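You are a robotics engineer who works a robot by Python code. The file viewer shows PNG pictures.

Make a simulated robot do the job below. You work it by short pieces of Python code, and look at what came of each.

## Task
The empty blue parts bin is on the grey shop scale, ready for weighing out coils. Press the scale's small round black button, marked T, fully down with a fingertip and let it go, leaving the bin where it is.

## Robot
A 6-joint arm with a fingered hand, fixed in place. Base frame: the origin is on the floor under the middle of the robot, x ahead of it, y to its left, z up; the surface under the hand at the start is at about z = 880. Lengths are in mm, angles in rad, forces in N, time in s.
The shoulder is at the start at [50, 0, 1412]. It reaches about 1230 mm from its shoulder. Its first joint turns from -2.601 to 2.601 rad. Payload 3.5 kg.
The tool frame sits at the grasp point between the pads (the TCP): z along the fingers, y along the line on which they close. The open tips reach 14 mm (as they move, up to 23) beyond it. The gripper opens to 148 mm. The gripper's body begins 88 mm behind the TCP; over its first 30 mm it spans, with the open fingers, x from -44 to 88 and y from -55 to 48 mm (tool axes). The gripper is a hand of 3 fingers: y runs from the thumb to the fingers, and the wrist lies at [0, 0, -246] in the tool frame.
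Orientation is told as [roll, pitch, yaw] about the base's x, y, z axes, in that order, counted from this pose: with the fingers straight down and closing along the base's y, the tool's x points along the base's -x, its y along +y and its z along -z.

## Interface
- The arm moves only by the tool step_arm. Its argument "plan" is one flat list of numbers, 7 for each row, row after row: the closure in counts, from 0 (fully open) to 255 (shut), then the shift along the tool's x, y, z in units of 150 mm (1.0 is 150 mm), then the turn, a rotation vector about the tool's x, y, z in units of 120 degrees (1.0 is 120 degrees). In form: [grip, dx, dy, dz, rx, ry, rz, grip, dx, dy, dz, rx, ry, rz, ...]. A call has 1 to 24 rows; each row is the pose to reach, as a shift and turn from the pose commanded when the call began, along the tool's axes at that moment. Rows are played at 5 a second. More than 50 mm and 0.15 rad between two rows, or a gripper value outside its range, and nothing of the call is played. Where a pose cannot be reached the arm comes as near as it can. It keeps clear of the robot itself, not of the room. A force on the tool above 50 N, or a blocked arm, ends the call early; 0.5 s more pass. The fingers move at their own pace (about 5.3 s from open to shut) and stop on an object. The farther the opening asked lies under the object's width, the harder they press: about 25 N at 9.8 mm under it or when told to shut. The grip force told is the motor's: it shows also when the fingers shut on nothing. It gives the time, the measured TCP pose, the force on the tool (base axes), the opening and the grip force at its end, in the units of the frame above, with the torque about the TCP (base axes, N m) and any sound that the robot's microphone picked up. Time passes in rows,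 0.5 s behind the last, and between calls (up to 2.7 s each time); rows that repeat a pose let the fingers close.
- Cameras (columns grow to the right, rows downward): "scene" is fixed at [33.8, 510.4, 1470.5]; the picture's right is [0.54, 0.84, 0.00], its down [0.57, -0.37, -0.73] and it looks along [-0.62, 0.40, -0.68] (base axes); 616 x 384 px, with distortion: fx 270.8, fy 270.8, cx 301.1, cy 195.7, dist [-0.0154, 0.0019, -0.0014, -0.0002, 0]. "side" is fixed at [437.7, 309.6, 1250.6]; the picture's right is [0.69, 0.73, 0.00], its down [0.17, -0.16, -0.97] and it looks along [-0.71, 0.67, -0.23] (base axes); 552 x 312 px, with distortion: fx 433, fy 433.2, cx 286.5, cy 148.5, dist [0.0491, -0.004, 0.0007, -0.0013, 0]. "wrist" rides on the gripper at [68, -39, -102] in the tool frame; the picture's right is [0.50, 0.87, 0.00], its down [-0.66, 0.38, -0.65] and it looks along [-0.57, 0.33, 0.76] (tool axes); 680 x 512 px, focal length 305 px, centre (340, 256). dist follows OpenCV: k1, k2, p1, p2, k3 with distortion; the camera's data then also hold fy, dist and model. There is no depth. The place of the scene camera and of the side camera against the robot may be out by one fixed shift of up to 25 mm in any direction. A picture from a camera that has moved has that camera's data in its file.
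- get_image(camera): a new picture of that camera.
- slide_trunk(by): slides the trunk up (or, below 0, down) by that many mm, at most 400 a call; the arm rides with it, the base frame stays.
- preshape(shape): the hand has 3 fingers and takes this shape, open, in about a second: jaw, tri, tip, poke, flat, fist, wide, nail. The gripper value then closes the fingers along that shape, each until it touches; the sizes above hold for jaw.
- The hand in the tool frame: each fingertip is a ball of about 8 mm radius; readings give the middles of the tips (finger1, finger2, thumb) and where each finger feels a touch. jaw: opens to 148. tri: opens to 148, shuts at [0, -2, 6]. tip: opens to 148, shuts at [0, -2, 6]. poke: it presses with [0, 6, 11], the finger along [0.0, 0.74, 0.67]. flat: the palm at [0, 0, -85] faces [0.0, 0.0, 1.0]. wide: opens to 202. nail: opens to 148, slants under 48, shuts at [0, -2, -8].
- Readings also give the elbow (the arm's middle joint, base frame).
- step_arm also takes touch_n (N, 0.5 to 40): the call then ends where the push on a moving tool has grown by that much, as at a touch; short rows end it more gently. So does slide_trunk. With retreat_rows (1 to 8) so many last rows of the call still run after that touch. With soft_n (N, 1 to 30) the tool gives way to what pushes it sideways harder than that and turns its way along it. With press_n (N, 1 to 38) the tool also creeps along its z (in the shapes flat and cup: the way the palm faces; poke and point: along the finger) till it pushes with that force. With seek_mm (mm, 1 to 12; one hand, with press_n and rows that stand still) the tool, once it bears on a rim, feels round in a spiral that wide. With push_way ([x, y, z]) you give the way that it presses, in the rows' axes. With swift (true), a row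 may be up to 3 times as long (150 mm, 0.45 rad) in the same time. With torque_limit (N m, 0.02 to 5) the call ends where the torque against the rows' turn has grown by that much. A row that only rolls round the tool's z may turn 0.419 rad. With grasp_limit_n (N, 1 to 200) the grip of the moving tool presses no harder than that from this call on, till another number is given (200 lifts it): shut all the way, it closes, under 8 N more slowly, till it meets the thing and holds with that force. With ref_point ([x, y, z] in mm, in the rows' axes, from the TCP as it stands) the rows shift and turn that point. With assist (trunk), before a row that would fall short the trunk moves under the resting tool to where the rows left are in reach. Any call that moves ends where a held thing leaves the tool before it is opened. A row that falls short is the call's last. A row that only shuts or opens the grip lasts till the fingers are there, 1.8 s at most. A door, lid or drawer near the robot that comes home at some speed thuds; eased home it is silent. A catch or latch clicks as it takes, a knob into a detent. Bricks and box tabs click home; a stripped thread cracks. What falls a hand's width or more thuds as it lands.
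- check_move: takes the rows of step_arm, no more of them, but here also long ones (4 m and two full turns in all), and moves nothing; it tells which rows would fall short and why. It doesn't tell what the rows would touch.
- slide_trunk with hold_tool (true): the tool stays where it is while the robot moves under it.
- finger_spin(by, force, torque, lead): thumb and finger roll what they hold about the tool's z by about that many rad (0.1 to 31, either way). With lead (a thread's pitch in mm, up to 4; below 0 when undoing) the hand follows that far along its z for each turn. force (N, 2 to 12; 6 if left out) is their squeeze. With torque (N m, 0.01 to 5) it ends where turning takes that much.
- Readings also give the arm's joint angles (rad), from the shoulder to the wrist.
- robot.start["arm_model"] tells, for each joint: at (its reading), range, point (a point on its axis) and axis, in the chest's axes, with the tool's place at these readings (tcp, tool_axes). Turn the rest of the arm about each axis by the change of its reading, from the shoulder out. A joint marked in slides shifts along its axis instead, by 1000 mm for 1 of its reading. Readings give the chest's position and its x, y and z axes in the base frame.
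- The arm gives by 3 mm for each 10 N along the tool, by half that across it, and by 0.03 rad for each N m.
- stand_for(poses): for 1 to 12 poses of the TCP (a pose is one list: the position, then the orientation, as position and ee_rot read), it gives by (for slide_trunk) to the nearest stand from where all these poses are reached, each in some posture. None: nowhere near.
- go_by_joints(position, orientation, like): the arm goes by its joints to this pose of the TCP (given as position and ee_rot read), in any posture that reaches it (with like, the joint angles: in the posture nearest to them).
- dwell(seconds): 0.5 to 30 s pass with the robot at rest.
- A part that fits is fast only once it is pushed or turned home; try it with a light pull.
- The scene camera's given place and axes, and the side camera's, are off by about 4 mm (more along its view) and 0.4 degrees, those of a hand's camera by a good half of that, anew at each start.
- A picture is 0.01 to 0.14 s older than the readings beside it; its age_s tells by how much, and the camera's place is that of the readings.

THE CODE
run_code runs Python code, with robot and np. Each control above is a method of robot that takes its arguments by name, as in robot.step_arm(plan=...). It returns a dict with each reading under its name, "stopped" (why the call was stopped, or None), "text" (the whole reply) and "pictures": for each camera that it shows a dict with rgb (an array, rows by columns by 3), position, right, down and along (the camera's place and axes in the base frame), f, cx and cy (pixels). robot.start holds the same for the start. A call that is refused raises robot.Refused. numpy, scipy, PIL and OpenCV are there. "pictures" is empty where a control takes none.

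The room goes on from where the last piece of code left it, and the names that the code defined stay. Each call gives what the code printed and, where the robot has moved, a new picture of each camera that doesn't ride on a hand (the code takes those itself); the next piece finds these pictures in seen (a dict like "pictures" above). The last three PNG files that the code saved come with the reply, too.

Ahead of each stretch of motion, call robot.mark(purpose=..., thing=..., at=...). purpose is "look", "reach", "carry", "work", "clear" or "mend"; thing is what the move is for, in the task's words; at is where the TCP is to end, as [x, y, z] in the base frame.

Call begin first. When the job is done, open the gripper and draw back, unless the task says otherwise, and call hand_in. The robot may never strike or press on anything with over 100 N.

Request:
begin()

```text
The code runs in /workdir/runs/start0.
t: 0.0
position: [-159.0, 692.1, 1165.8]
ee_rot: [0.0, 0.0, 0.001]
wrist_force: [1.2, 0.1, 0.8]
torque: [0.04, -0.03, 0.02]
opening: 147.7
gripper_force: 0.0
shape: jaw
fingertips: [[71.1, 40.7, 5.7], [-71.6, 41.3, 5.4], [0.3, -82.0, 6.3]]
joint angles: [-1.864, 0.0, 0.126, 0.157, 0.0, -1.571, 0.295]
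elbow: [-130.6, 594.6, 1410.9]
trunk travel left (down, up): [-927.0, 43.0]
chest position: [-0.4, 0.3, 1410.5]
chest axes: [[1.0, -0.0002, 0.0001], [0.0002, 1.0, -0.0002], [-0.0001, 0.0002, 1.0]]
at 0 s; pictures: scene, side
```

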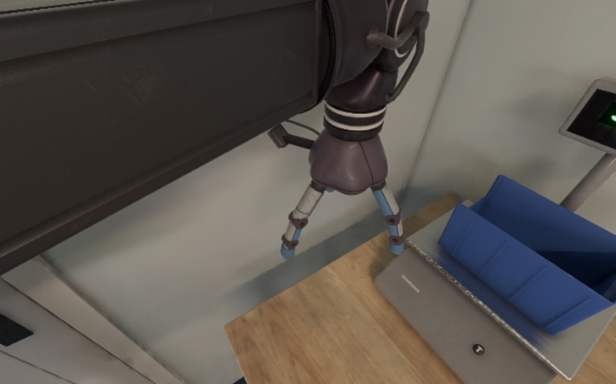

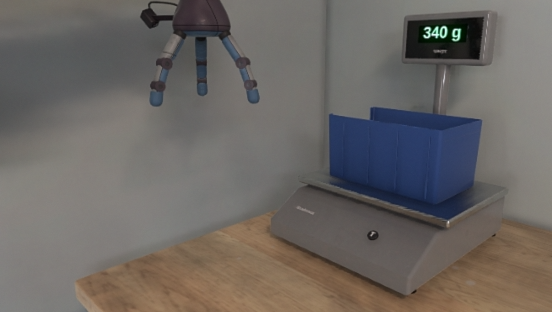

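```python
from PIL import Image
import cv2
print(robot.start.keys())
print(robot.start['arm_model'])
P={}
for c in ['scene','side','wrist']:
    r=robot.get_image(camera=c)
    p=r['pictures'][c]; P[c]=p
    print(c,{k:v for k,v in p.items() if k!='rgb'})
Image.fromarray(P['wrist']['rgb']).save('w.png')
Image.fromarray(P['scene']['rgb']).crop((360,220,616,384)).resize((1280,820),Image.BICUBIC).save('sc.png')
Image.fromarray(P['side']['rgb']).crop((260,150,516,312)).resize((1280,810),Image.BICUBIC).save('si.png')
```

```text
dict_keys(['stopped', 'text', 't', 'position', 'ee_rot', 'wrist_force', 'torque', 'opening', 'gripper_force', 'shape', 'fingertips', 'joint angles', 'elbow', 'trunk travel left (down, up)', 'chest position', 'chest axes', 'pictures', 'arm_model'])
{'at': [-1.86471, 0.0, 0.12497, 0.15725, 0.0, -1.5708, 0.29426], 'range': [[-2.56563, 2.56563], [0.0, 0.0], [0.0, 0.27925], [0.0, 0.27925], [-2.86234, 2.86234], [-2.00713, 2.00713], [-3.00197, 3.00197]], 'point': [[50.1, -0.2, -109.9], [50.1, -0.2, 0.1], [-78.8, 425.6, 0.2], [-130.2, 595.3, 0.2], [-130.2, 595.3, 0.2], [-159.2, 691.0, 0.2], [-159.2, 691.0, -64.8]], 'axis': [[-0.0001, 0.0002, -1.0], [0.0, 0.0, 0.0], [-0.2898, 0.9571, 0.0002], [-0.2898, 0.9571, 0.0002], [-0.2898, 0.9571, 0.0002], [0.9571, 0.2898, 0.0], [0.0, 0.0002, -1.0]], 'slides': [False, False, True, True, False, False, False], 'tcp': [-159.2, 691.0, -245.5], 'tool_axes': [[-1.0, 0.0002, 0.0], [0.0002, 1.0, 0.0002], [0.0, 0.0002, -1.0]]}
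scene {'position': array([  33.8,  510.4, 1470.5]), 'right': array([0.5404, 0.8414, 0.    ]), 'down': array([ 0.5731, -0.3681, -0.7322]), 'along': array([-0.6161,  0.3957, -0.6811]), 'f': 270.8, 'cx': 301.1, 'cy': 195.7, 'fy': 270.8, 'dist': array([-0.0154,  0.0019, -0.0014, -0.0002,  0.    ]), 'model': 'radial', 'age_s': 0.029}
side {'position': array([ 437.7,  309.6, 1250.6]), 'right': array([0.6878, 0.7259, 0.    ]), 'down': array([ 0.167 , -0.1582, -0.9732]), 'along': array([-0.7064,  0.6693, -0.2301]), 'f': 433.0, 'cx': 286.5, 'cy': 148.5, 'fy': 433.2, 'dist': array([ 0.0491, -0.004 ,  0.0007, -0.0013,  0.    ]), 'model': 'radial', 'age_s': 0.036}
wrist {'position': array([-226.2,  651.5, 1267. ]), 'right': array([-4.987e-01,  8.668e-01, -1.000e-04]), 'down': array([0.6549, 0.3769, 0.655 ]), 'along': array([ 0.5679,  0.3265, -0.7556]), 'f': 305.4, 'cx': 340.0, 'cy': 256.0, 'age_s': 0.041}
at 0 s; pictures: w.png, sc.png, si.png
```

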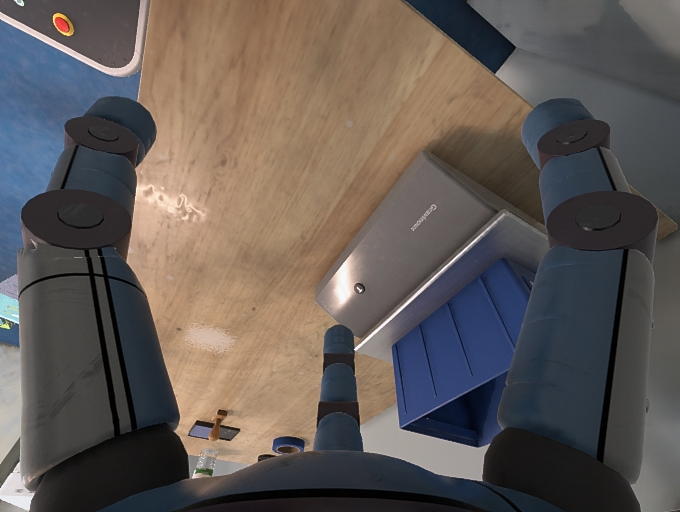

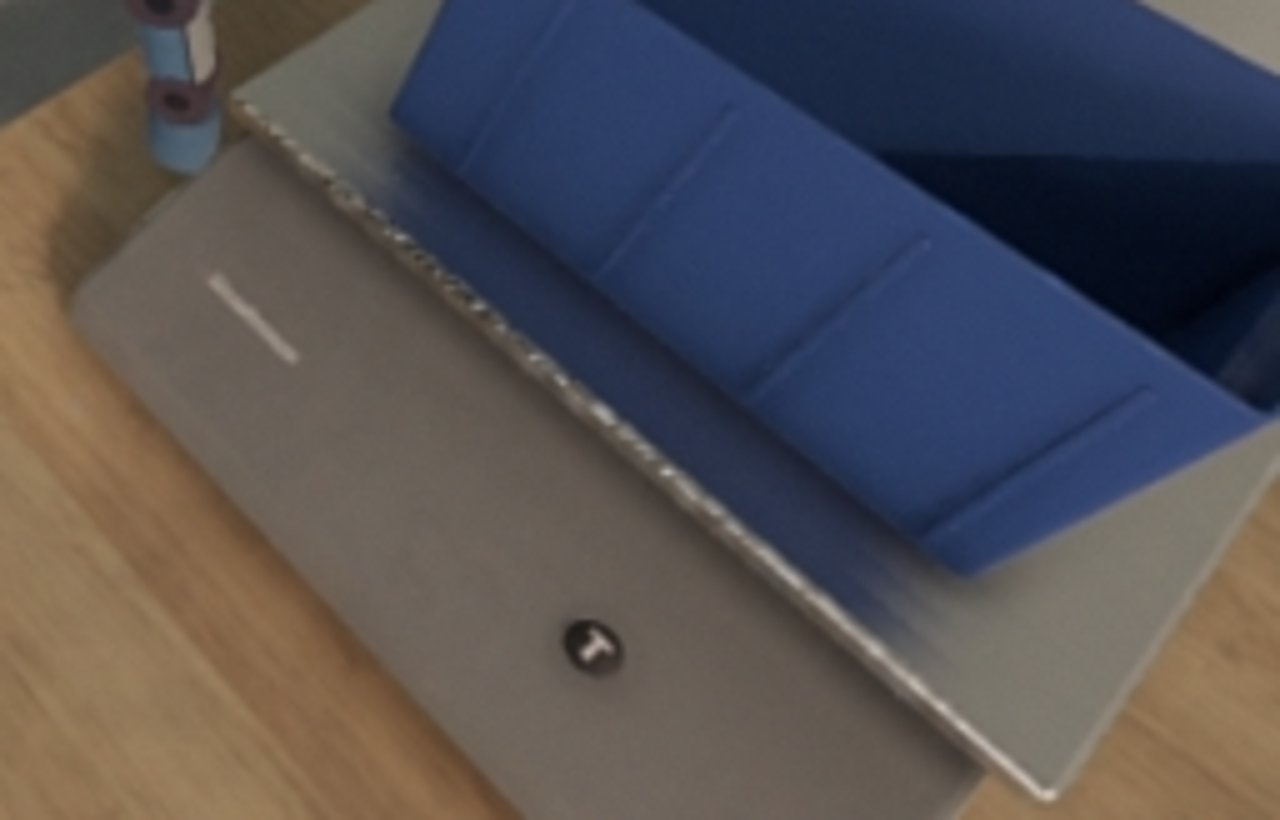

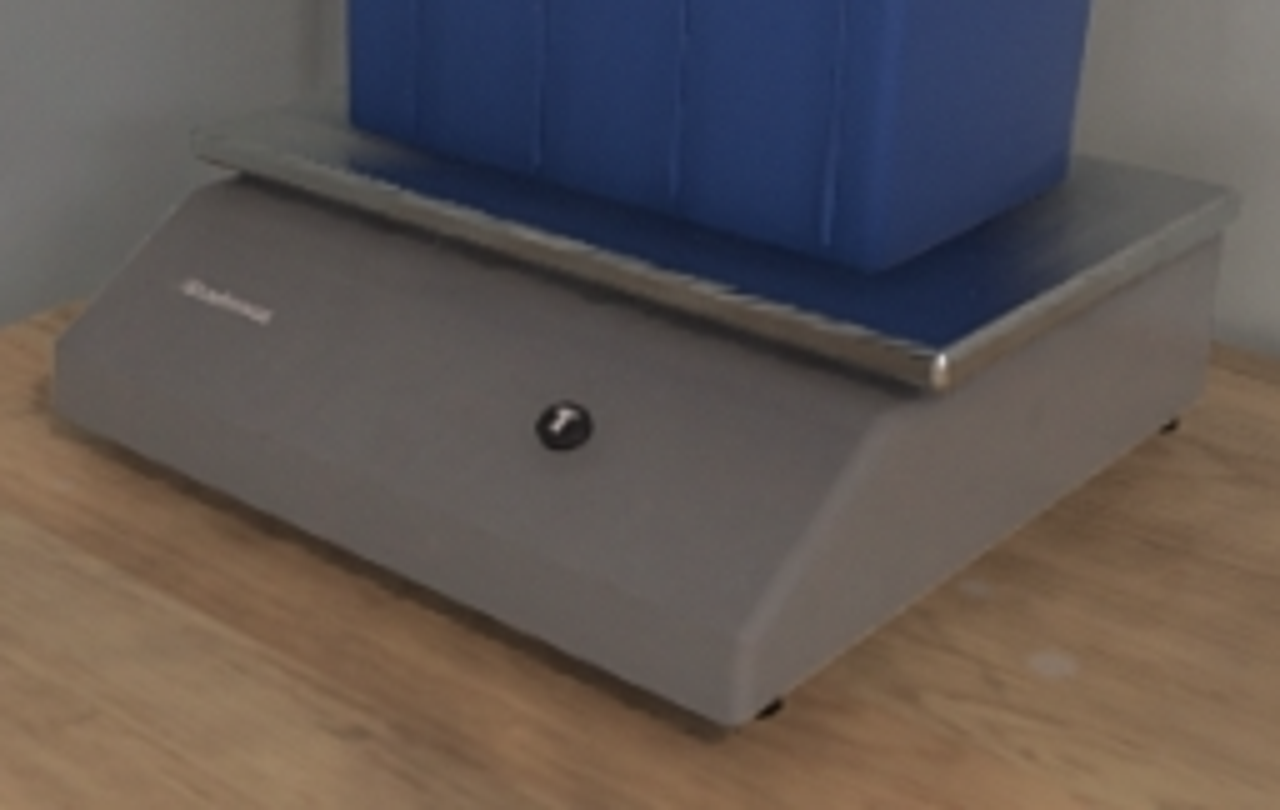

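```python
from scipy.spatial.transform import Rotation as Rot
def ray(p,u,v):
    K=np.array([[p['f'],0,p['cx']],[0,p.get('fy',p['f']),p['cy']],[0,0,1]])
    d=np.array(p.get('dist',np.zeros(5)),float)
    x,y=cv2.undistortPoints(np.array([[[u,v]]],float),K,d)[0,0]
    r=x*np.array(p['right'])+y*np.array(p['down'])+np.array(p['along'])
    return np.array(p['position'],float),r/np.linalg.norm(r)
def proj(p,X):
    X=np.array(X,float)-p['position']
    c=np.array([X@p['right'],X@p['down'],X@p['along']])
    K=np.array([[p['f'],0,p['cx']],[0,p.get('fy',p['f']),p['cy']],[0,0,1]])
    return cv2.projectPoints(c[None],np.zeros(3),np.zeros(3),K,np.array(p.get('dist',np.zeros(5)),float))[0][0,0]
def tri(rays):
    A=np.zeros((3,3));b=np.zeros(3)
    for o,d in rays:
        M=np.eye(3)-np.outer(d,d);A+=M;b+=M@o
    X=np.linalg.solve(A,b)
    return X,[float(np.linalg.norm(np.cross(X-o,d))) for o,d in rays]
R0=np.diag([-1.,1,-1])
def Rof(rpy): return Rot.from_euler('xyz',rpy).as_matrix()@R0
np.set_printoptions(precision=2,suppress=True)
sc=lambda x,y:ray(P['scene'],360+x/5-.5,220+y/5-.5)
si=lambda x,y:ray(P['side'],260+x/5-.5,150+y/5-.5)
wr=lambda x,y:ray(P['wrist'],x,y)
print('btn',tri([sc(594,647),si(564,422)]),tri([sc(594,647),si(564,422),wr(359,289)]),tri([sc(594,647),wr(359,289)]),tri([si(564,422),wr(359,289)]))
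print('plate FR',tri([sc(1047,795),si(938,358)]),tri([sc(1047,795),si(938,358),wr(355,348)]))
print('plate FL',tri([sc(235,97),si(192,133)]),tri([sc(235,97),si(192,133),wr(505,210)]))
print('panel lowL',tri([sc(78,295),si(57,345)]))
print('panel upL',tri([sc(220,155),si(195,192)]))
s=robot.start
R=Rof(s['ee_rot'])
for t in s['fingertips']:
    X=np.array(s['position'])+R@np.array(t)
    print(X,[proj(P[c],X) for c in P])
Image.fromarray(P['wrist']['rgb']).crop((300,130,540,380)).resize((1200,1250),Image.BICUBIC).save('w.png')
Image.fromarray(P['scene']['rgb']).crop((260,160,430,280)).resize((1360,960),Image.BICUBIC).save('sc.png')
Image.fromarray(P['side']['rgb']).crop((130,20,290,120)).resize((1280,800),Image.BICUBIC).save('si.png')
```

```text
btn (array([ 65.68, 853.1 , 959.23]), [1.8250071426680314, 1.8250071426680294]) (array([ 62.6 , 854.19, 952.36]), [6.2951143358206325, 4.264437892712435, 9.169479483272418]) (array([ 67.42, 860.05, 940.1 ]), [6.421118942729643, 6.421118942729998]) (array([ 59.63, 851.97, 951.8 ]), [6.3111433090943505, 6.311143309094426])
plate FR (array([162.29, 903.38, 996.9 ]), [2.2680606099609926, 2.268060609961094]) (array([159.97, 905.72, 988.27]), [7.682152490951142, 5.467727174356279, 11.40170391989249])
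plate FL (array([-153.02,  903.46,  996.27]), [1.9689752368563458, 1.9689752368565319]) (array([-156.58,  902.67,  990.74]), [6.7167239616178005, 4.12551849676265, 10.09093629261275])
panel lowL (array([-139.03,  815.03,  933.59]), [0.3670550955914375, 0.36705509559165633])
panel upL (array([-141.71,  891.66,  976.01]), [0.13629433863611515, 0.1362943386364499])
[-230.14  732.73 1160.1 ] [array([327.14, 192.28]), array([201.28,  97.89]), array([550.42, 133.95])]
[ -87.44  733.47 1160.4 ] [array([389.25, 250.1 ]), array([252.16, 105.51]), array([343.06, 341.24])]
[-159.22  610.1  1159.5 ] [array([286.18, 254.41]), array([156.31, 108.91]), array([139.92, 134.27])]
at 0 s; pictures: w.png, sc.png, si.png
```

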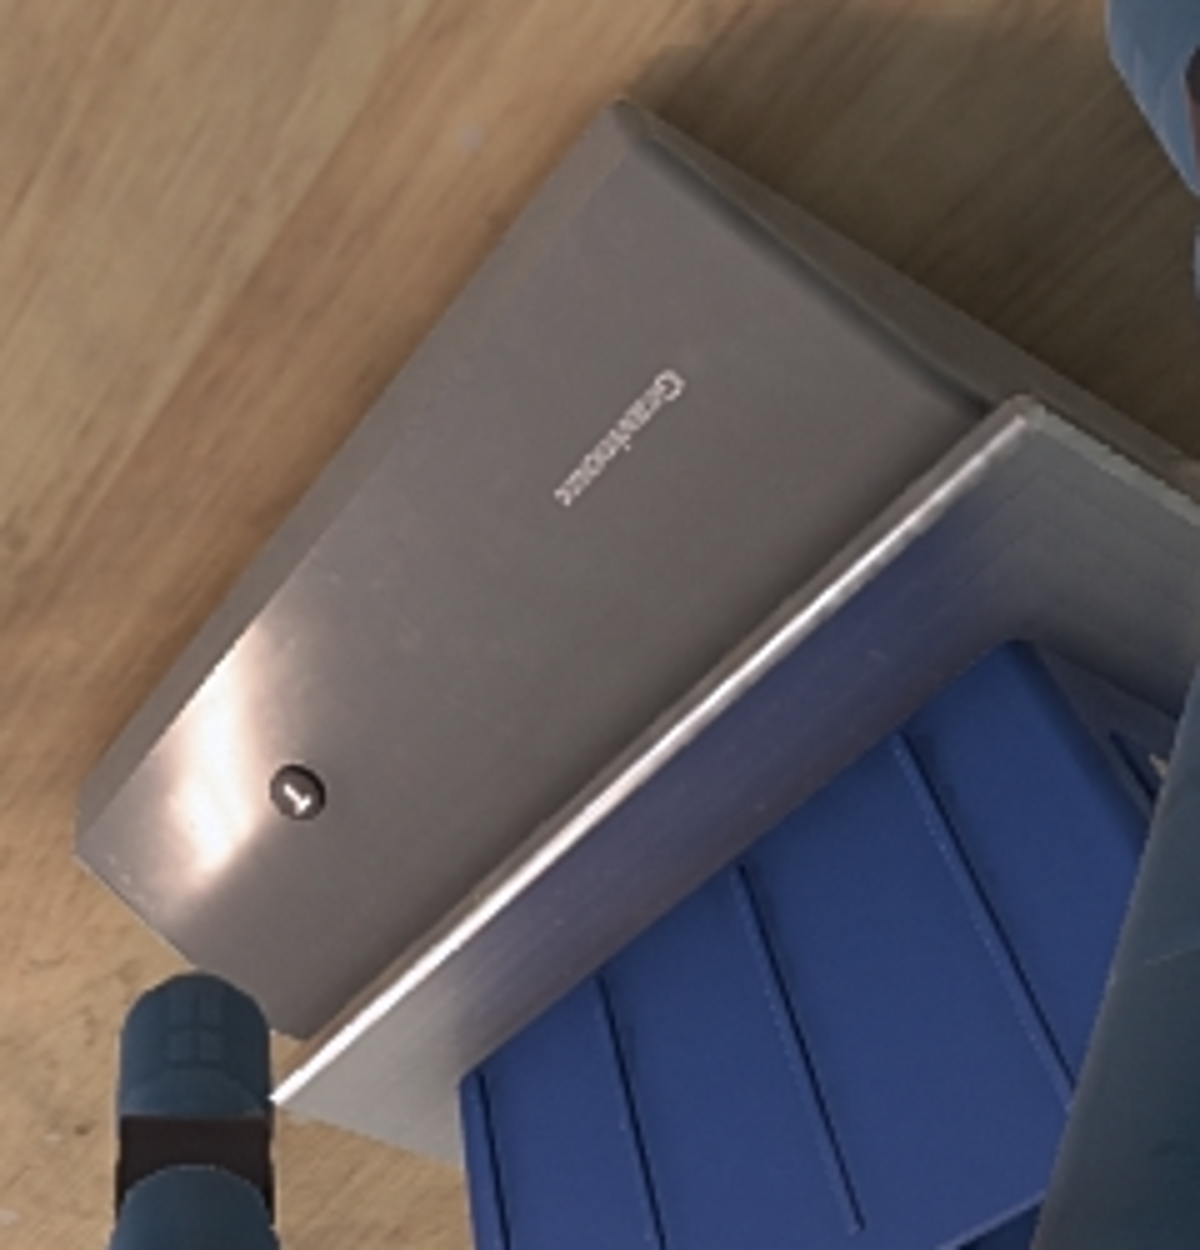

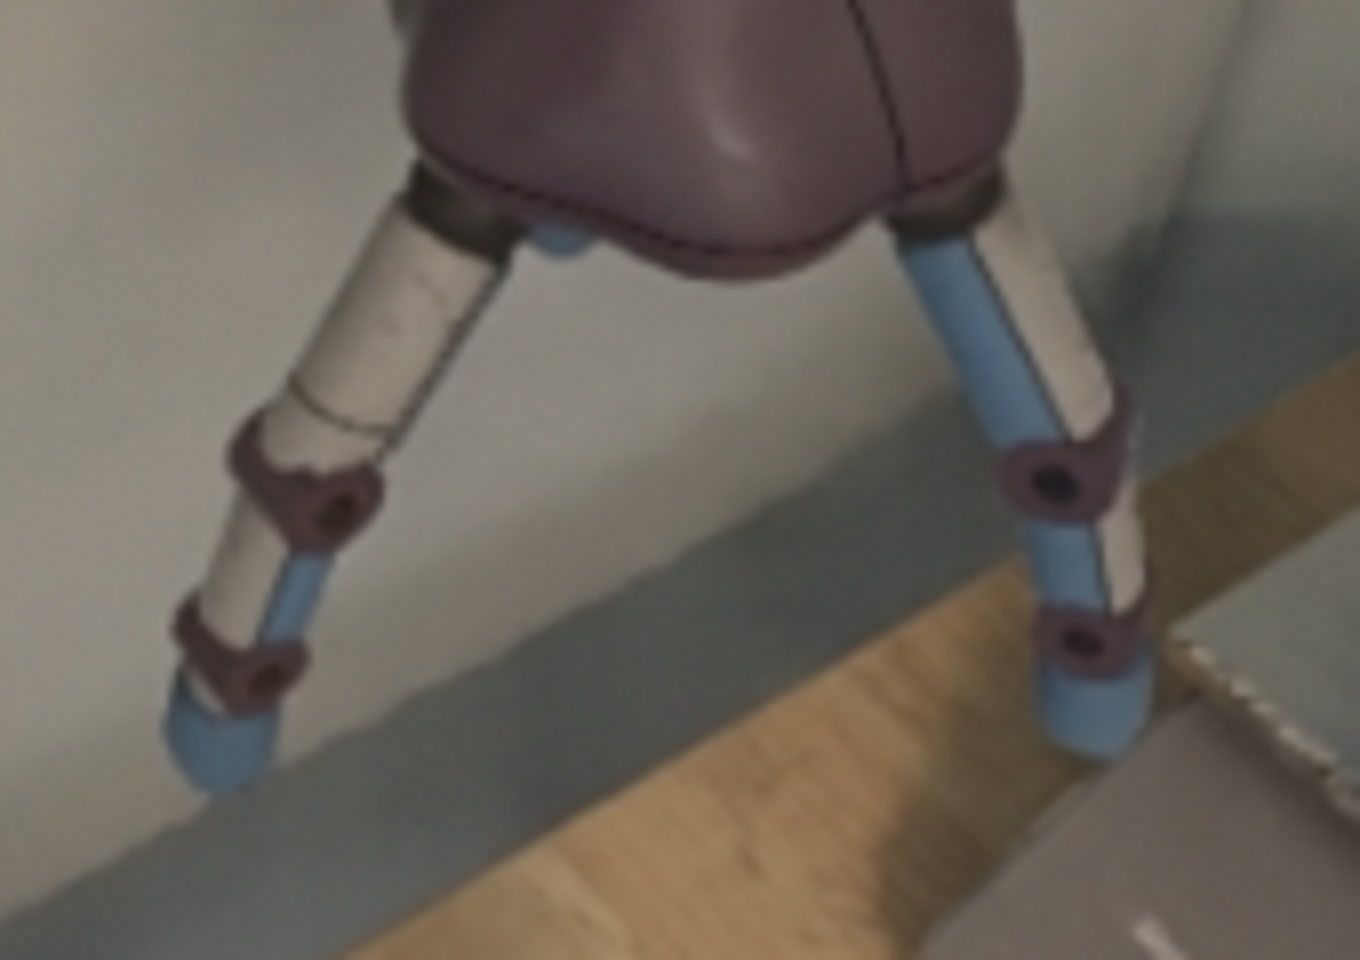

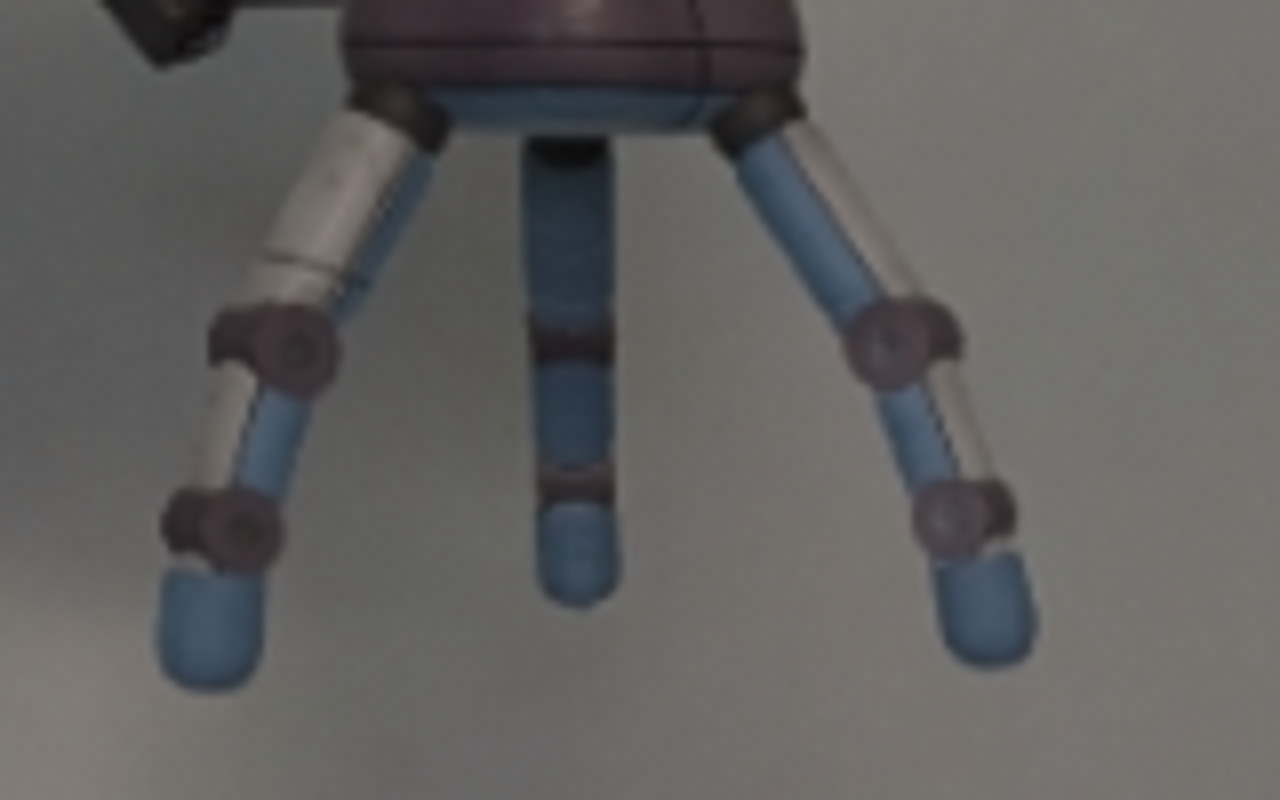

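```python
from scipy.optimize import least_squares
tipsW=[np.array(s['position'])+R@np.array(t) for t in s['fingertips']]
sc8=lambda x,y:(260+x/8-.5,160+y/8-.5)
si8=lambda x,y:(130+x/8-.5,20+y/8-.5)
sc5=lambda x,y:(360+x/5-.5,220+y/5-.5)
si5=lambda x,y:(260+x/5-.5,150+y/5-.5)
w5=lambda x,y:(300+x/5-.5,130+y/5-.5)
known=[('scene',tipsW[2],sc8(220,745)),('scene',tipsW[1],sc8(1095,710)),('side',tipsW[2],si8(211,645)),('side',tipsW[1],si8(990,622)),('side',tipsW[0],si8(579,568))]
print(tri([ray(P['scene'],*known[0][2]),ray(P['side'],*known[2][2])])[0]-tipsW[2])
print(tri([ray(P['scene'],*known[1][2]),ray(P['side'],*known[3][2])])[0]-tipsW[1])
feat={'btn':dict(scene=sc5(596,646),side=si5(563,419),wrist=w5(296,797)),
'FR':dict(scene=sc5(1047,795),side=si5(938,358),wrist=w5(272,1102)),
'FL':dict(scene=sc5(235,97),side=si5(192,133),wrist=w5(1028,408)),
'logoL':dict(scene=sc5(211,277),side=si5(183,286),wrist=w5(678,374)),
'logoR':dict(scene=sc5(297,361),side=si5(271,318),wrist=w5(560,502))}
def shifted(c,d):
    p=dict(P[c]);p['position']=p['position']+d;return p
def res(x):
    d={'scene':x[:3]+x[3:6],'side':x[:3]+x[6:9],'wrist':np.zeros(3)}
    r=list(x[3:9]/4)
    for c,X,uv in known: r+=list((proj(shifted(c,d[c]),X)-uv)/1.5)
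    for i,(k,f) in enumerate(feat.items()):
        for c,uv in f.items(): r+=list((proj(shifted(c,d[c]),x[9+3*i:12+3*i])-uv)/1.5)
    return r
x0=np.r_[np.zeros(9),np.concatenate([tri([ray(P[c],*uv) for c,uv in f.items()])[0] for f in feat.values()])]
o=least_squares(res,x0);print(o.x[:9],o.cost)
for i,k in enumerate(feat):print(k,o.x[9+3*i:12+3*i])
print(np.array(o.fun))
dsc=o.x[:3]+o.x[3:6];dsi=o.x[:3]+o.x[6:9]
# side profile of scale on right side plane
def hit(r,ax,val):
    o_,d=r;return o_+d*(val-o_[ax])/d[ax]
for xx in (145,150,155):
  print(xx,[hit(ray(shifted('side',dsi),*si5(*q)),0,xx) for q in [(738,722),(742,635),(876,422),(770,715)]])
```

```text
[ 6.48 -2.48 13.75]
[ 7.86 -1.84 14.25]
[-10.01   2.98 -16.71   0.91  -1.65  -2.08  -0.91   1.65   2.08] 4.418332796687359
btn [ 57.63 849.4  948.16]
FR [153.39 898.96 984.93]
FL [-158.56  899.17  983.07]
logoL [-113.82  850.43  944.53]
logoR [-68.96 850.1  944.73]
[ 0.23 -0.41 -0.52 -0.23  0.41  0.52  0.87 -0.83  0.3  -0.93  0.23 -0.13
  0.59 -0.21  0.11 -0.15 -0.48  0.65 -0.2   0.07  0.63  0.59 -0.3   0.85
 -0.1  -0.29  0.81  0.18 -0.51  0.51 -0.24  0.29  0.31  0.46 -0.2   0.38
 -0.18  0.04  0.24  0.22 -0.3   0.43 -0.25  0.13  0.34  0.37]
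145 [array([145.  , 814.01, 897.33]), array([145.  , 813.22, 924.28]), array([145.  , 881.44, 966.52]), array([145.  , 831.45, 892.22])]
150 [array([150.  , 805.14, 903.34]), array([150.  , 804.37, 929.81]), array([150.  , 871.38, 971.3 ]), array([150.  , 822.27, 898.32])]
155 [array([155.  , 796.27, 909.35]), array([155.  , 795.51, 935.34]), array([155.  , 861.31, 976.08]), array([155.  , 813.09, 904.41])]
at 0 s; pictures: none, as the robot has not moved
```

```python
B=o.x[9:12].copy()
a=np.radians(32);N=np.array([0,-np.sin(a),np.cos(a)])
Ps,Pi=shifted('scene',dsc),shifted('side',dsi)
print('bin top front right',tri([ray(Ps,*sc5(1265,415)),ray(Pi,438,130)]))
print('bin bottom front right',tri([ray(Ps,*sc5(968,575)),ray(Pi,*si5(875,272))]))
print('bin top front left',tri([ray(Ps,459,204),ray(Pi,330,114)]))
tip=np.array([0,6,11.])
pre=B+N*45-R0@tip
print(pre)
print(robot.stand_for(poses=[list(pre)+[0,0,0],list(B-N*5-R0@tip)+[0,0,0]]))
d=R0.T@(pre-np.array(s['position']))
print(robot.check_move(plan=[0,*(d/150),0,0,0])['text'])
```

```text
bin top front right (array([ 110.18,  938.66, 1111.13]), [2.5303548426338014, 2.5303548426336144])
bin bottom front right (array([109.21, 946.83, 987.23]), [1.2353268234940622, 1.2353268234940211])
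bin top front left (array([-111.92,  938.75, 1109.47]), [0.35029843493826324, 0.3502984349386458])
[ 57.63 819.56 997.32]
{'stopped': None, 'text': 'by: None', 'by': None, 'pictures': {}}
would fall short: row 1 (row 1: the arm can't take that pose from this posture; short by 300.0 mm and 0.0 rad; no clear posture reaches the last pose from here; with assist the robot looks for a place from which the rows are in reach)
fingertips at the last pose, as now bent (base frame): [[-14.0, 860.0, 991.0], [128.0, 860.0, 991.0], [57.0, 737.0, 991.0]]
at 0 s; pictures: scene, side
```

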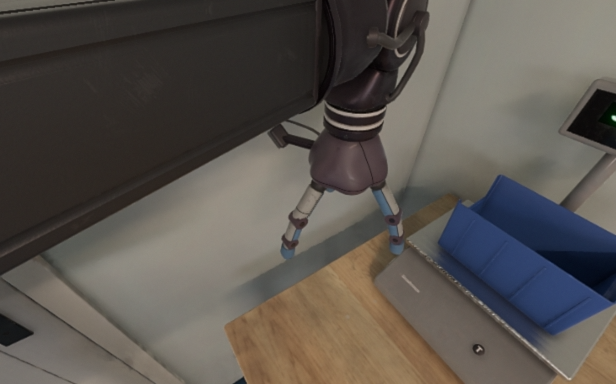

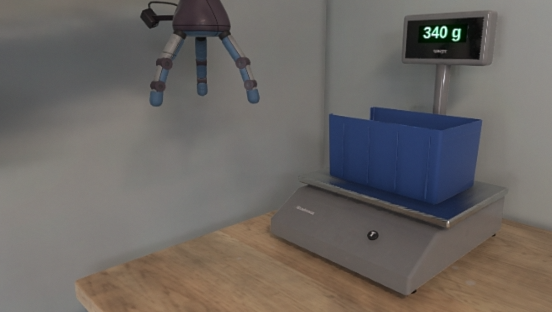

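```python
p0=np.array(s['position'])
def chk(tgt,rv=(0,0,0)):
    d=R0.T@(np.array(tgt)-p0)
    t=robot.check_move(plan=[0,*(d/150),*(np.array(rv)/np.radians(120))])['text']
    print(np.array(tgt),rv,t.split('\n')[0])
chk([57,820,1165.8]);chk([-159,692,1130]);chk([-159,692,1100]);chk([-159,692,1000]);chk([57,820,1130]);chk([57,820,1100]);chk([-50,750,1165.8])
for z in (1165,1100,1050,1000,997,980,960,955):
    print(z,robot.stand_for(poses=[[57,820,z,0,0,0]])['text'],robot.stand_for(poses=[[57,845,z,0.3,0,0]])['text'])
```

```text
[  57.   820.  1165.8] (0, 0, 0) every row is in reach
[-159  692 1130] (0, 0, 0) would fall short: row 1 (row 1: the arm can't take that pose from this posture; short by 35.0 mm and 0.0 rad; no clear posture reaches the last pose from here; with assist the robot looks for a place from which the rows are in reach)
[-159  692 1100] (0, 0, 0) would fall short: row 1 (row 1: the arm can't take that pose from this posture; short by 65.0 mm and 0.0 rad; no clear posture reaches the last pose from here; with assist the robot looks for a place from which the rows are in reach)
[-159  692 1000] (0, 0, 0) would fall short: row 1 (row 1: the arm can't take that pose from this posture; short by 165.0 mm and 0.0 rad; no clear posture reaches the last pose from here; with assist the robot looks for a place from which the rows are in reach)
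[  57  820 1130] (0, 0, 0) would fall short: row 1 (row 1: the arm can't take that pose from this posture; short by 243.0 mm and 0.0 rad; no clear posture reaches the last pose from here; with assist the robot looks for a place from which the rows are in reach)
[  57  820 1100] (0, 0, 0) would fall short: row 1 (row 1: the arm can't take that pose from this posture; short by 254.0 mm and 0.0 rad; no clear posture reaches the last pose from here; with assist the robot looks for a place from which the rows are in reach)
[ -50.   750.  1165.8] (0, 0, 0) every row is in reach
1165 by: 0.0 by: None
1100 by: None by: None
1050 by: None by: None
1000 by: None by: None
997 by: None by: None
980 by: None by: None
960 by: None by: None
955 by: None by: None
at 0 s; pictures: scene, side
```

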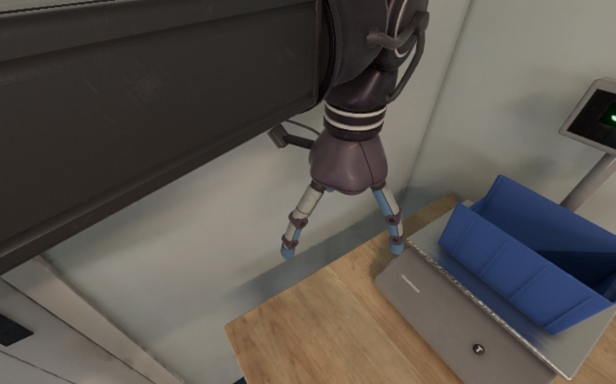

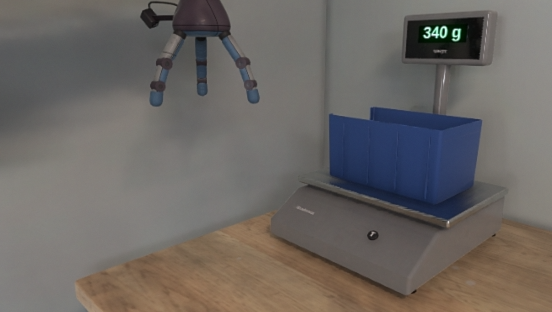

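```python
W=np.array([0,0,-245.7])
thc=np.radians(22)
Rc=Rof([thc,0,0])
c0=np.array([0,0,6.])
wz=(B+8*N+Rc@(W-c0))[2]
by=wz-(p0+R0@W)[2]
print(by)
robot.mark(purpose='reach',thing="the scale's T button",at=[float(p0[0]),float(p0[1]),float(p0[2]+by)])
r=robot.preshape(shape='poke');print(r['text'])
r=robot.slide_trunk(by=float(by));print(r['text'])
g=robot.get_image(camera='wrist');W1=g['pictures']['wrist']
Image.fromarray(W1['rgb']).save('w.png');print(proj(W1,B))
```

```text
-223.18191569447913
t: 1.6
position: [-159.2, 692.1, 1165.8]
ee_rot: [0.0, 0.0, 0.001]
wrist_force: [0.4, -0.7, 0.0]
torque: [-0.01, -0.01, -0.01]
opening: 0.0
gripper_force: 0.0
shape: poke
fingertips: [[15.1, 8.2, -30.5], [-14.5, 8.9, -29.6], [0.2, 2.2, 6.3]]
joint angles: [-1.864, 0.0, 0.126, 0.157, 0.0, -1.571, 0.295]
elbow: [-130.6, 593.4, 1412.4]
trunk travel left (down, up): [-927.0, 43.0]
chest position: [-0.4, 0.3, 1410.5]
chest axes: [[1.0, 0.0, 0.0001], [0.0, 1.0, -0.0002], [-0.0001, 0.0002, 1.0]]
t: 4.6
position: [-159.8, 691.3, 942.4]
ee_rot: [0.0, 0.0, 0.001]
wrist_force: [0.0, -0.4, -0.4]
torque: [0.0, 0.07, 0.01]
opening: 0.0
gripper_force: 0.1
shape: poke
fingertips: [[17.1, 9.4, -32.1], [-15.9, 10.5, -32.7], [-1.1, 0.9, 6.2]]
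joint angles: [-1.866, 0.0, 0.126, 0.157, 0.0, -1.571, 0.295]
elbow: [-131.6, 596.1, 1188.3]
trunk travel left (down, up): [-703.0, 267.0]
chest position: [-0.4, -0.6, 1188.1]
chest axes: [[1.0, 0.0, 0.0001], [0.0, 1.0, -0.0001], [-0.0001, 0.0001, 1.0]]
[370.62 458.19]
at 5 s; pictures: scene, side, w.png
```

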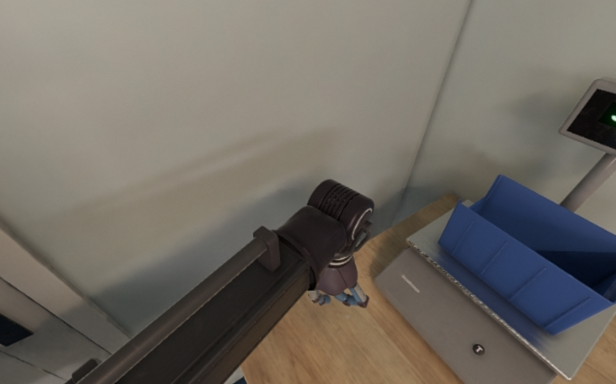

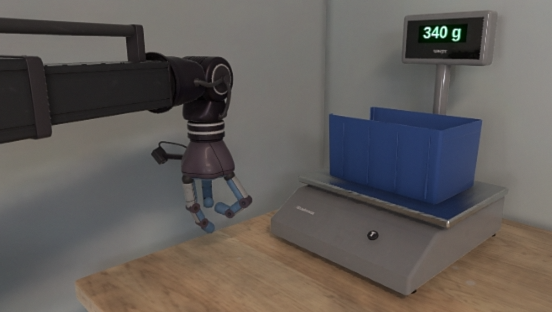

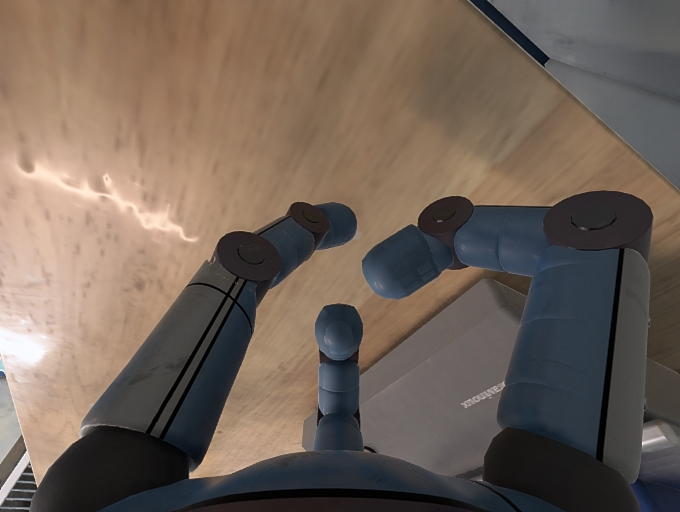

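```python
c0=np.array([0,1.0,6.])
cur_p=np.array([-159.4,691.7,942.4]);cur_R=Rof([0,0,0.001])
WZ=(cur_p+cur_R@W)[2]
def on_axis(th,B,WZ):
    Rr=Rof([th,0,0]); cz=WZ+(Rr@(c0-W))[2]
    h=(cz-B[2])/N[2]; c=B+h*N
    return c-Rr@c0,Rr,h-8
def rows(poses,p,Rm):
    out=[]
    for q,Q in poses:
        out+=[0,*(Rm.T@(q-p)/150),*(Rot.from_matrix(Rm.T@Q).as_rotvec()/np.radians(120))]
    return [float(v) for v in out]
th1=np.radians(32)
p1,R1,h=on_axis(th1,B,WZ);print(p1,h)
w0=cur_p+cur_R@W;w1=p1+R1@W
poses=[]
for i in range(1,11):
    u=i/10;u=u*u*(3-2*u)
    Q=Rof([th1*u,0,0.001*(1-u)]);poses.append((w0+(w1-w0)*u-Q@W,Q))
print(np.array([q for q,_ in poses]))
pl=rows(poses,cur_p,cur_R)
t=robot.check_move(plan=pl)['text'];print(t)
if 'every row' in t:
    robot.mark(purpose='reach',thing="the scale's T button",at=[float(v) for v in p1])
    r=robot.step_arm(plan=pl);print(r['text'])
    g=robot.get_image(camera='wrist');W2=g['pictures']['wrist']
    Image.fromarray(W2['rgb']).resize((1360,1024),Image.BICUBIC).save('w.png');print(proj(W2,B))
```

```text
[ 57.63 828.49 979.73] 23.855139162848538
[[-153.33  695.73  942.43]
 [-136.84  706.65  942.81]
 [-112.55  722.69  944.19]
 [ -83.04  742.01  947.13]
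 [ -50.92  762.72  951.92]
 [ -18.8   782.97  958.32]
 [  10.73  801.05  965.58]
 [  35.04  815.49  972.53]
 [  51.55  825.03  977.72]
 [  57.63  828.49  979.73]]
every row is in reach
fingertips at the last pose, as now bent (base frame): [[41.0, 818.0, 1012.0], [74.0, 819.0, 1013.0], [58.0, 831.0, 975.0]]
t: 7.1
position: [56.8, 825.5, 979.1]
ee_rot: [0.557, -0.001, 0.002]
wrist_force: [-0.6, -1.0, -0.2]
torque: [0.0, 0.0, 0.0]
opening: 0.0
gripper_force: 0.1
shape: poke
fingertips: [[17.1, 9.4, -32.1], [-15.9, 10.5, -32.7], [-1.1, 0.9, 6.2]]
joint angles: [-1.562, 0.0, 0.113, 0.143, 0.005, -1.014, -0.016]
elbow: [53.8, 596.6, 1188.1]
joints allow a turn about the tool's z of: [2.967, -2.967]
trunk travel left (down, up): [-703.0, 267.0]
chest position: [-0.4, -0.5, 1187.8]
chest axes: [[1.0, 0.0, 0.0001], [0.0, 1.0, -0.0001], [-0.0001, 0.0001, 1.0]]
[344.91 195.02]
at 7 s; pictures: scene, side, w.png
```

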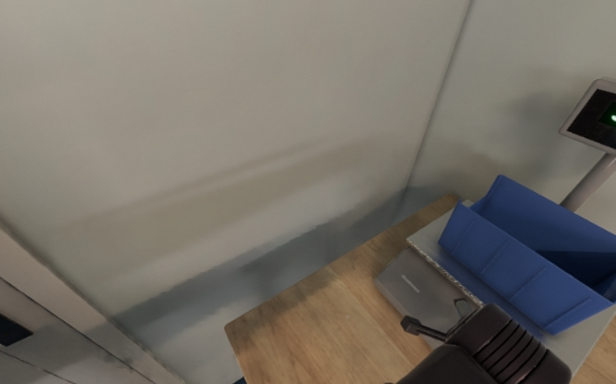

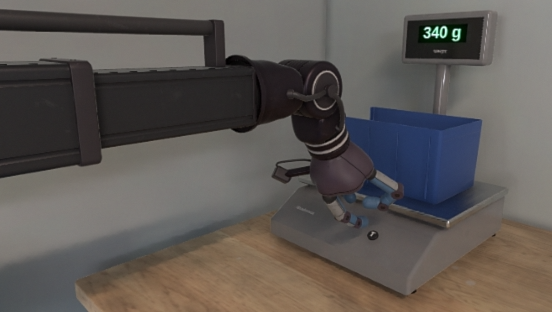

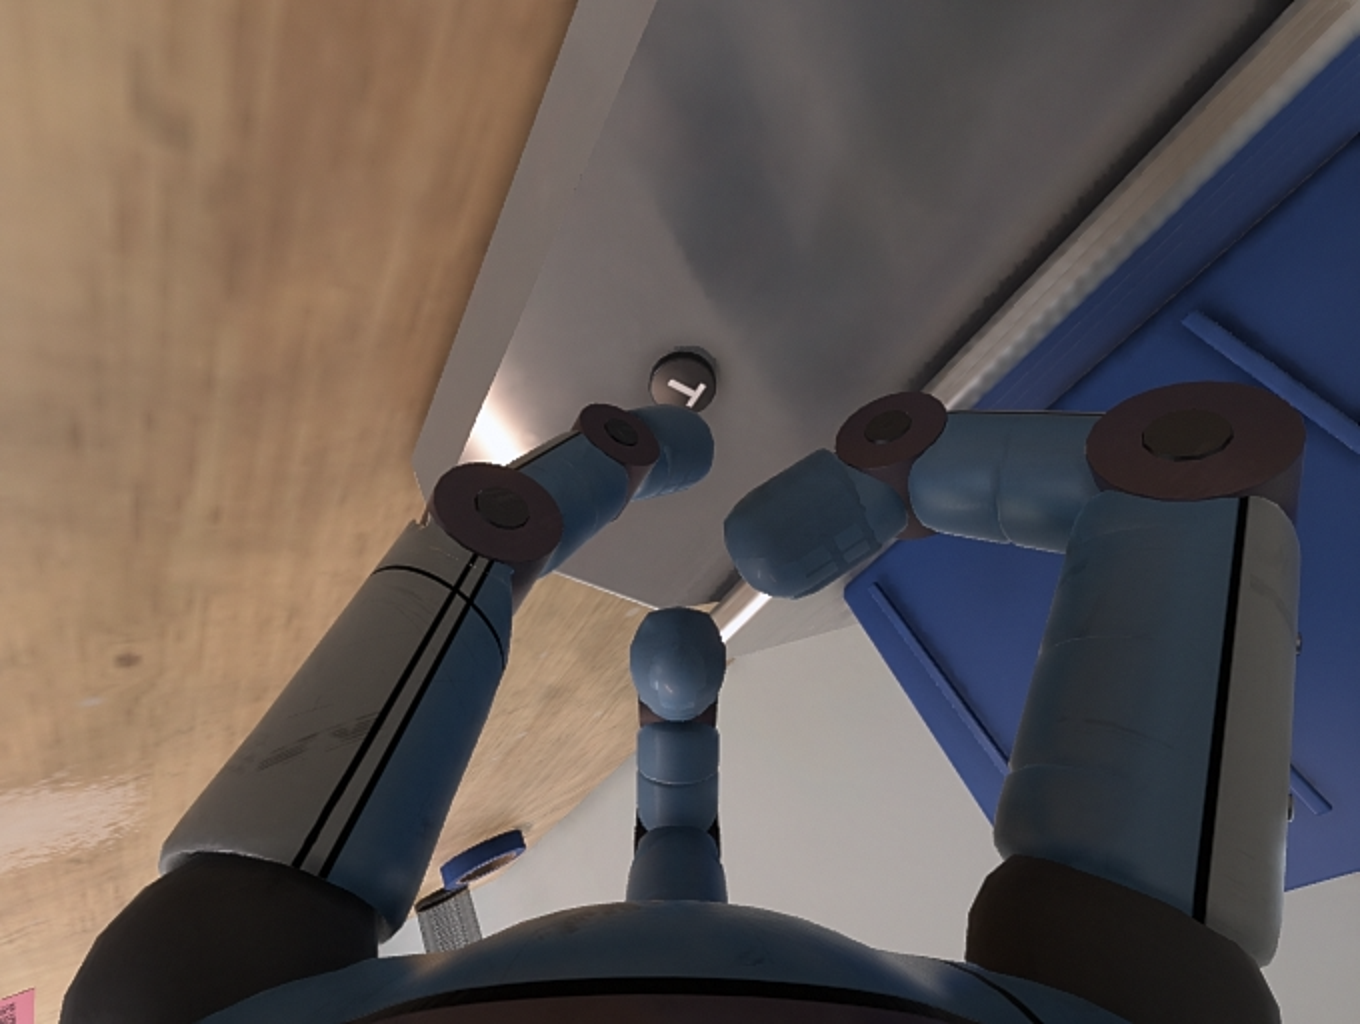

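```python
print(g['text'])
print({k:v for k,v in W2.items() if k!='rgb'})
S2=robot.get_image(camera='side')['pictures']['side']
Rm=Rof(r['ee_rot']);pm=np.array(r['position'])
tw=[pm+Rm@np.array(t) for t in r['fingertips']]
print(tw)
def show(p,box,k,pts,name,pp=None):
    im=np.array(Image.fromarray(p['rgb']).crop(box).resize(((box[2]-box[0])*k,(box[3]-box[1])*k),Image.BICUBIC))
    pp=pp or p
    for X,rad in pts:
        u=proj(pp,X);dist=(X-pp['position'])@pp['along']
        cv2.circle(im,(int((u[0]+.5-box[0])*k),int((u[1]+.5-box[1])*k)),int(rad*pp['f']/dist*k),(0,255,0),1)
    Image.fromarray(im).save(name)
show(W2,(280,160,430,380),6,[(t,8) for t in tw]+[(B,.5)],'w.png')
show(S2,(320,180,410,255),12,[(t,8) for t in tw]+[(B,1)],'si.png',Pi)
print(tri([ray(W2,341.3,192.5),ray(P['wrist'],*w5(296,797)),ray(Pi,*si5(563,419)),ray(Ps,*sc5(596,646))]))
print(tri([ray(W2,341.3,192.5),ray(Pi,*si5(563,419))]))
```

```text
taken
{'position': array([ -10.1,  739.1, 1045. ]), 'right': array([-0.5 ,  0.73,  0.46]), 'down': array([ 0.65, -0.02,  0.76]), 'along': array([ 0.57,  0.68, -0.47]), 'f': 305.4, 'cx': 340.0, 'cy': 256.0, 'age_s': 0.047}
[array([  39.69,  816.48, 1011.3 ]), array([  72.68,  817.16, 1012.42]), array([ 57.9 , 829.54, 974.31])]
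(array([ 57.72, 849.25, 947.61]), [1.7514747328930762, 1.5883715417237623, 0.847570259736748, 2.524669974697384])
(array([ 57.92, 848.66, 947.45]), [1.2717476929318616, 1.2717476929318816])
at 7 s; pictures: w.png, si.png
```

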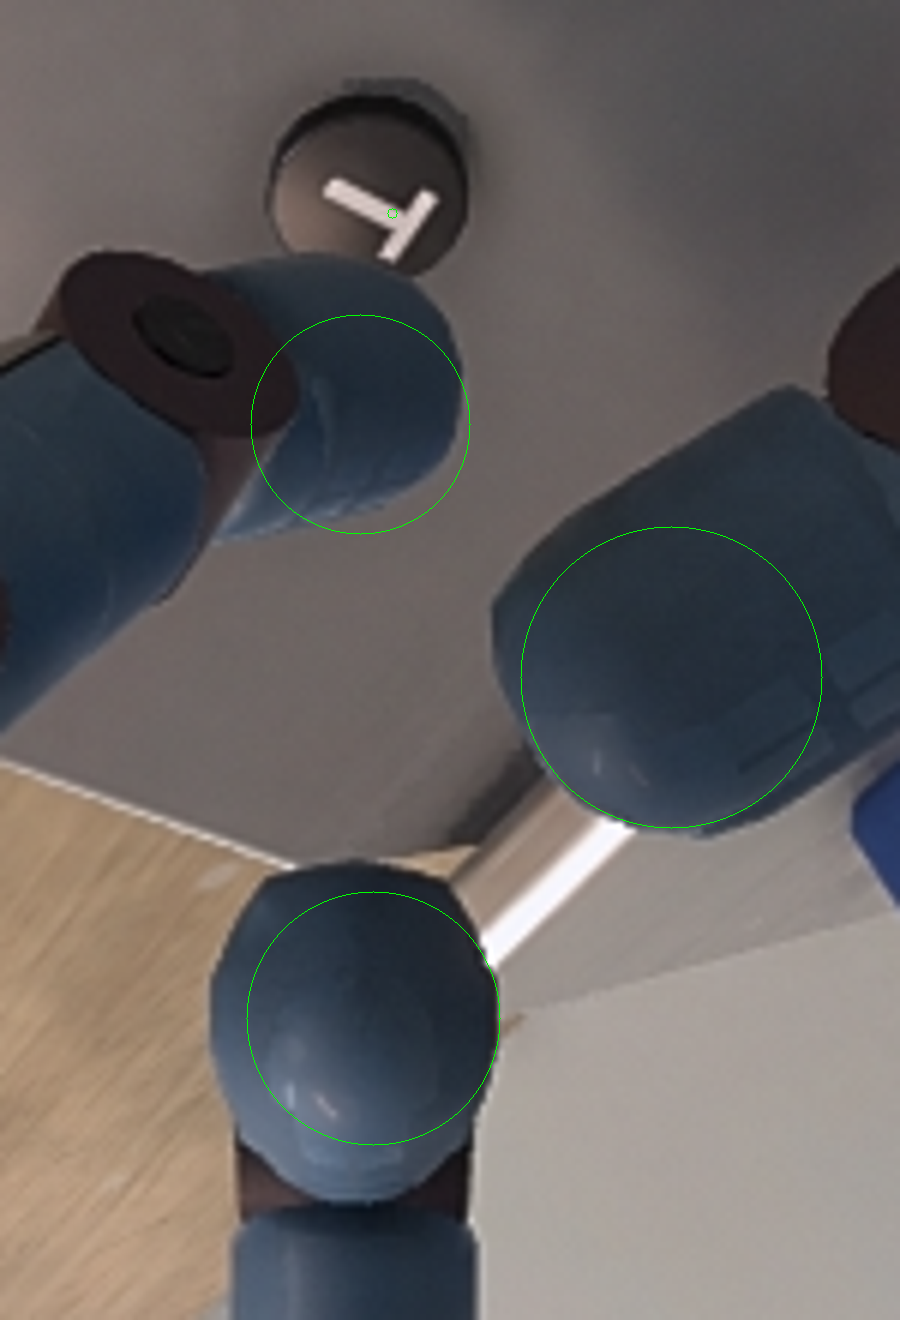

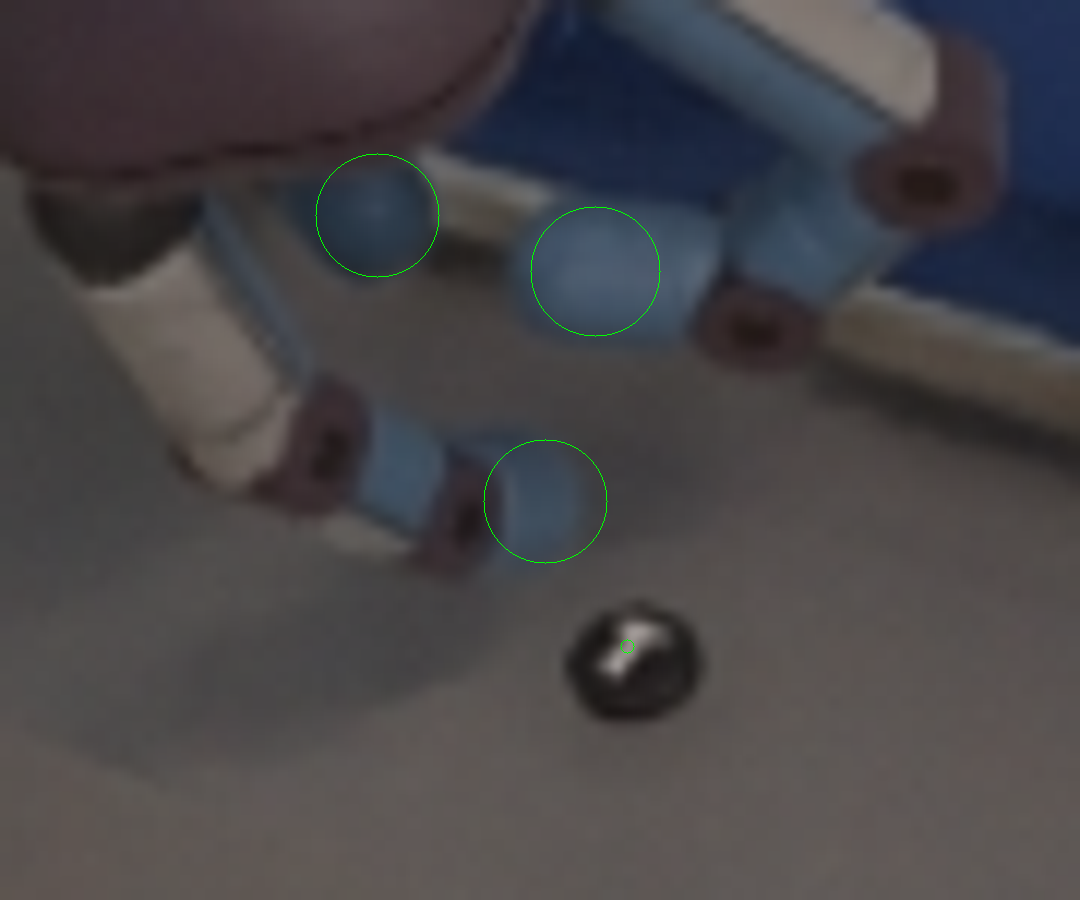

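```python
B=np.array([57.8,849.3,947.8])
c0=np.array([-0.4,1.0,6.])
from scipy.optimize import brentq
def pose_h(h):
    th=brentq(lambda t:on_axis(t,B,WZ)[2]-h,0.05,1.2);q,Q,_=on_axis(th,B,WZ);return q,Q
cur_p=np.array([57.3,826.8,p1[2]]);cur_R=R1
hs=[21,17,13,9,6,4]+list(np.arange(3,-12,-1.0))
poses=[pose_h(h) for h in hs]
pl=rows(poses,cur_p,cur_R)
t=robot.check_move(plan=pl)['text'];print(t)
def report(r):
    Rm=Rof(r['ee_rot']);c=np.array(r['position'])+Rm@np.array(r['fingertips'][2])
    d=c-B;print('gap',d@N-8,'lateral',d-(d@N)*N,'Fn',np.array(r['wrist_force'])@N)
if 'every row' in t:
    robot.mark(purpose='work',thing="the scale's T button",at=[float(v) for v in pose_h(-3)[0]])
    r=robot.step_arm(plan=pl,touch_n=10);print(r['text']);report(r)
    W3=robot.get_image(camera='wrist')['pictures']['wrist']
    S3=robot.get_image(camera='side')['pictures']['side']
    show(W3,(260,150,430,300),6,[],'w.png');show(S3,(320,180,430,265),10,[],'si.png')
```

```text
every row is in reach
fingertips at the last pose, as now bent (base frame): [[41.0, 850.0, 984.0], [74.0, 850.0, 986.0], [58.0, 851.0, 945.0]]
t: 11.4
position: [58.1, 844.1, 954.8]
ee_rot: [0.307, -0.001, 0.001]
wrist_force: [-1.1, -5.0, 8.9]
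torque: [0.0, 0.0, 0.02]
opening: 0.0
gripper_force: 0.1
shape: poke
fingertips: [[17.1, 9.4, -32.1], [-15.9, 10.5, -32.7], [0.3, 3.1, 4.5]]
touch: [-, -, [-0.6, 4.1, 14.6]]
joint angles: [-1.562, 0.0, 0.15, 0.18, 0.002, -1.267, -0.01]
elbow: [56.0, 671.4, 1190.6]
joints allow a turn about the tool's z of: [2.967, -2.967]
trunk travel left (down, up): [-704.0, 266.0]
chest position: [-0.3, -0.9, 1188.2]
chest axes: [[1.0, 0.0, 0.0001], [0.0, 1.0, 0.0009], [-0.0001, -0.0009, 1.0]]
heard: click
stopped in row 19: the force on the tool changed by as much as was asked; the commanded pose now lies on the row's line, as far along as the tool got
gap -4.438075763738801 lateral [-0.    1.    0.63] Fn 10.197224376958216
at 11 s; pictures: scene, side, w.png, si.png
```

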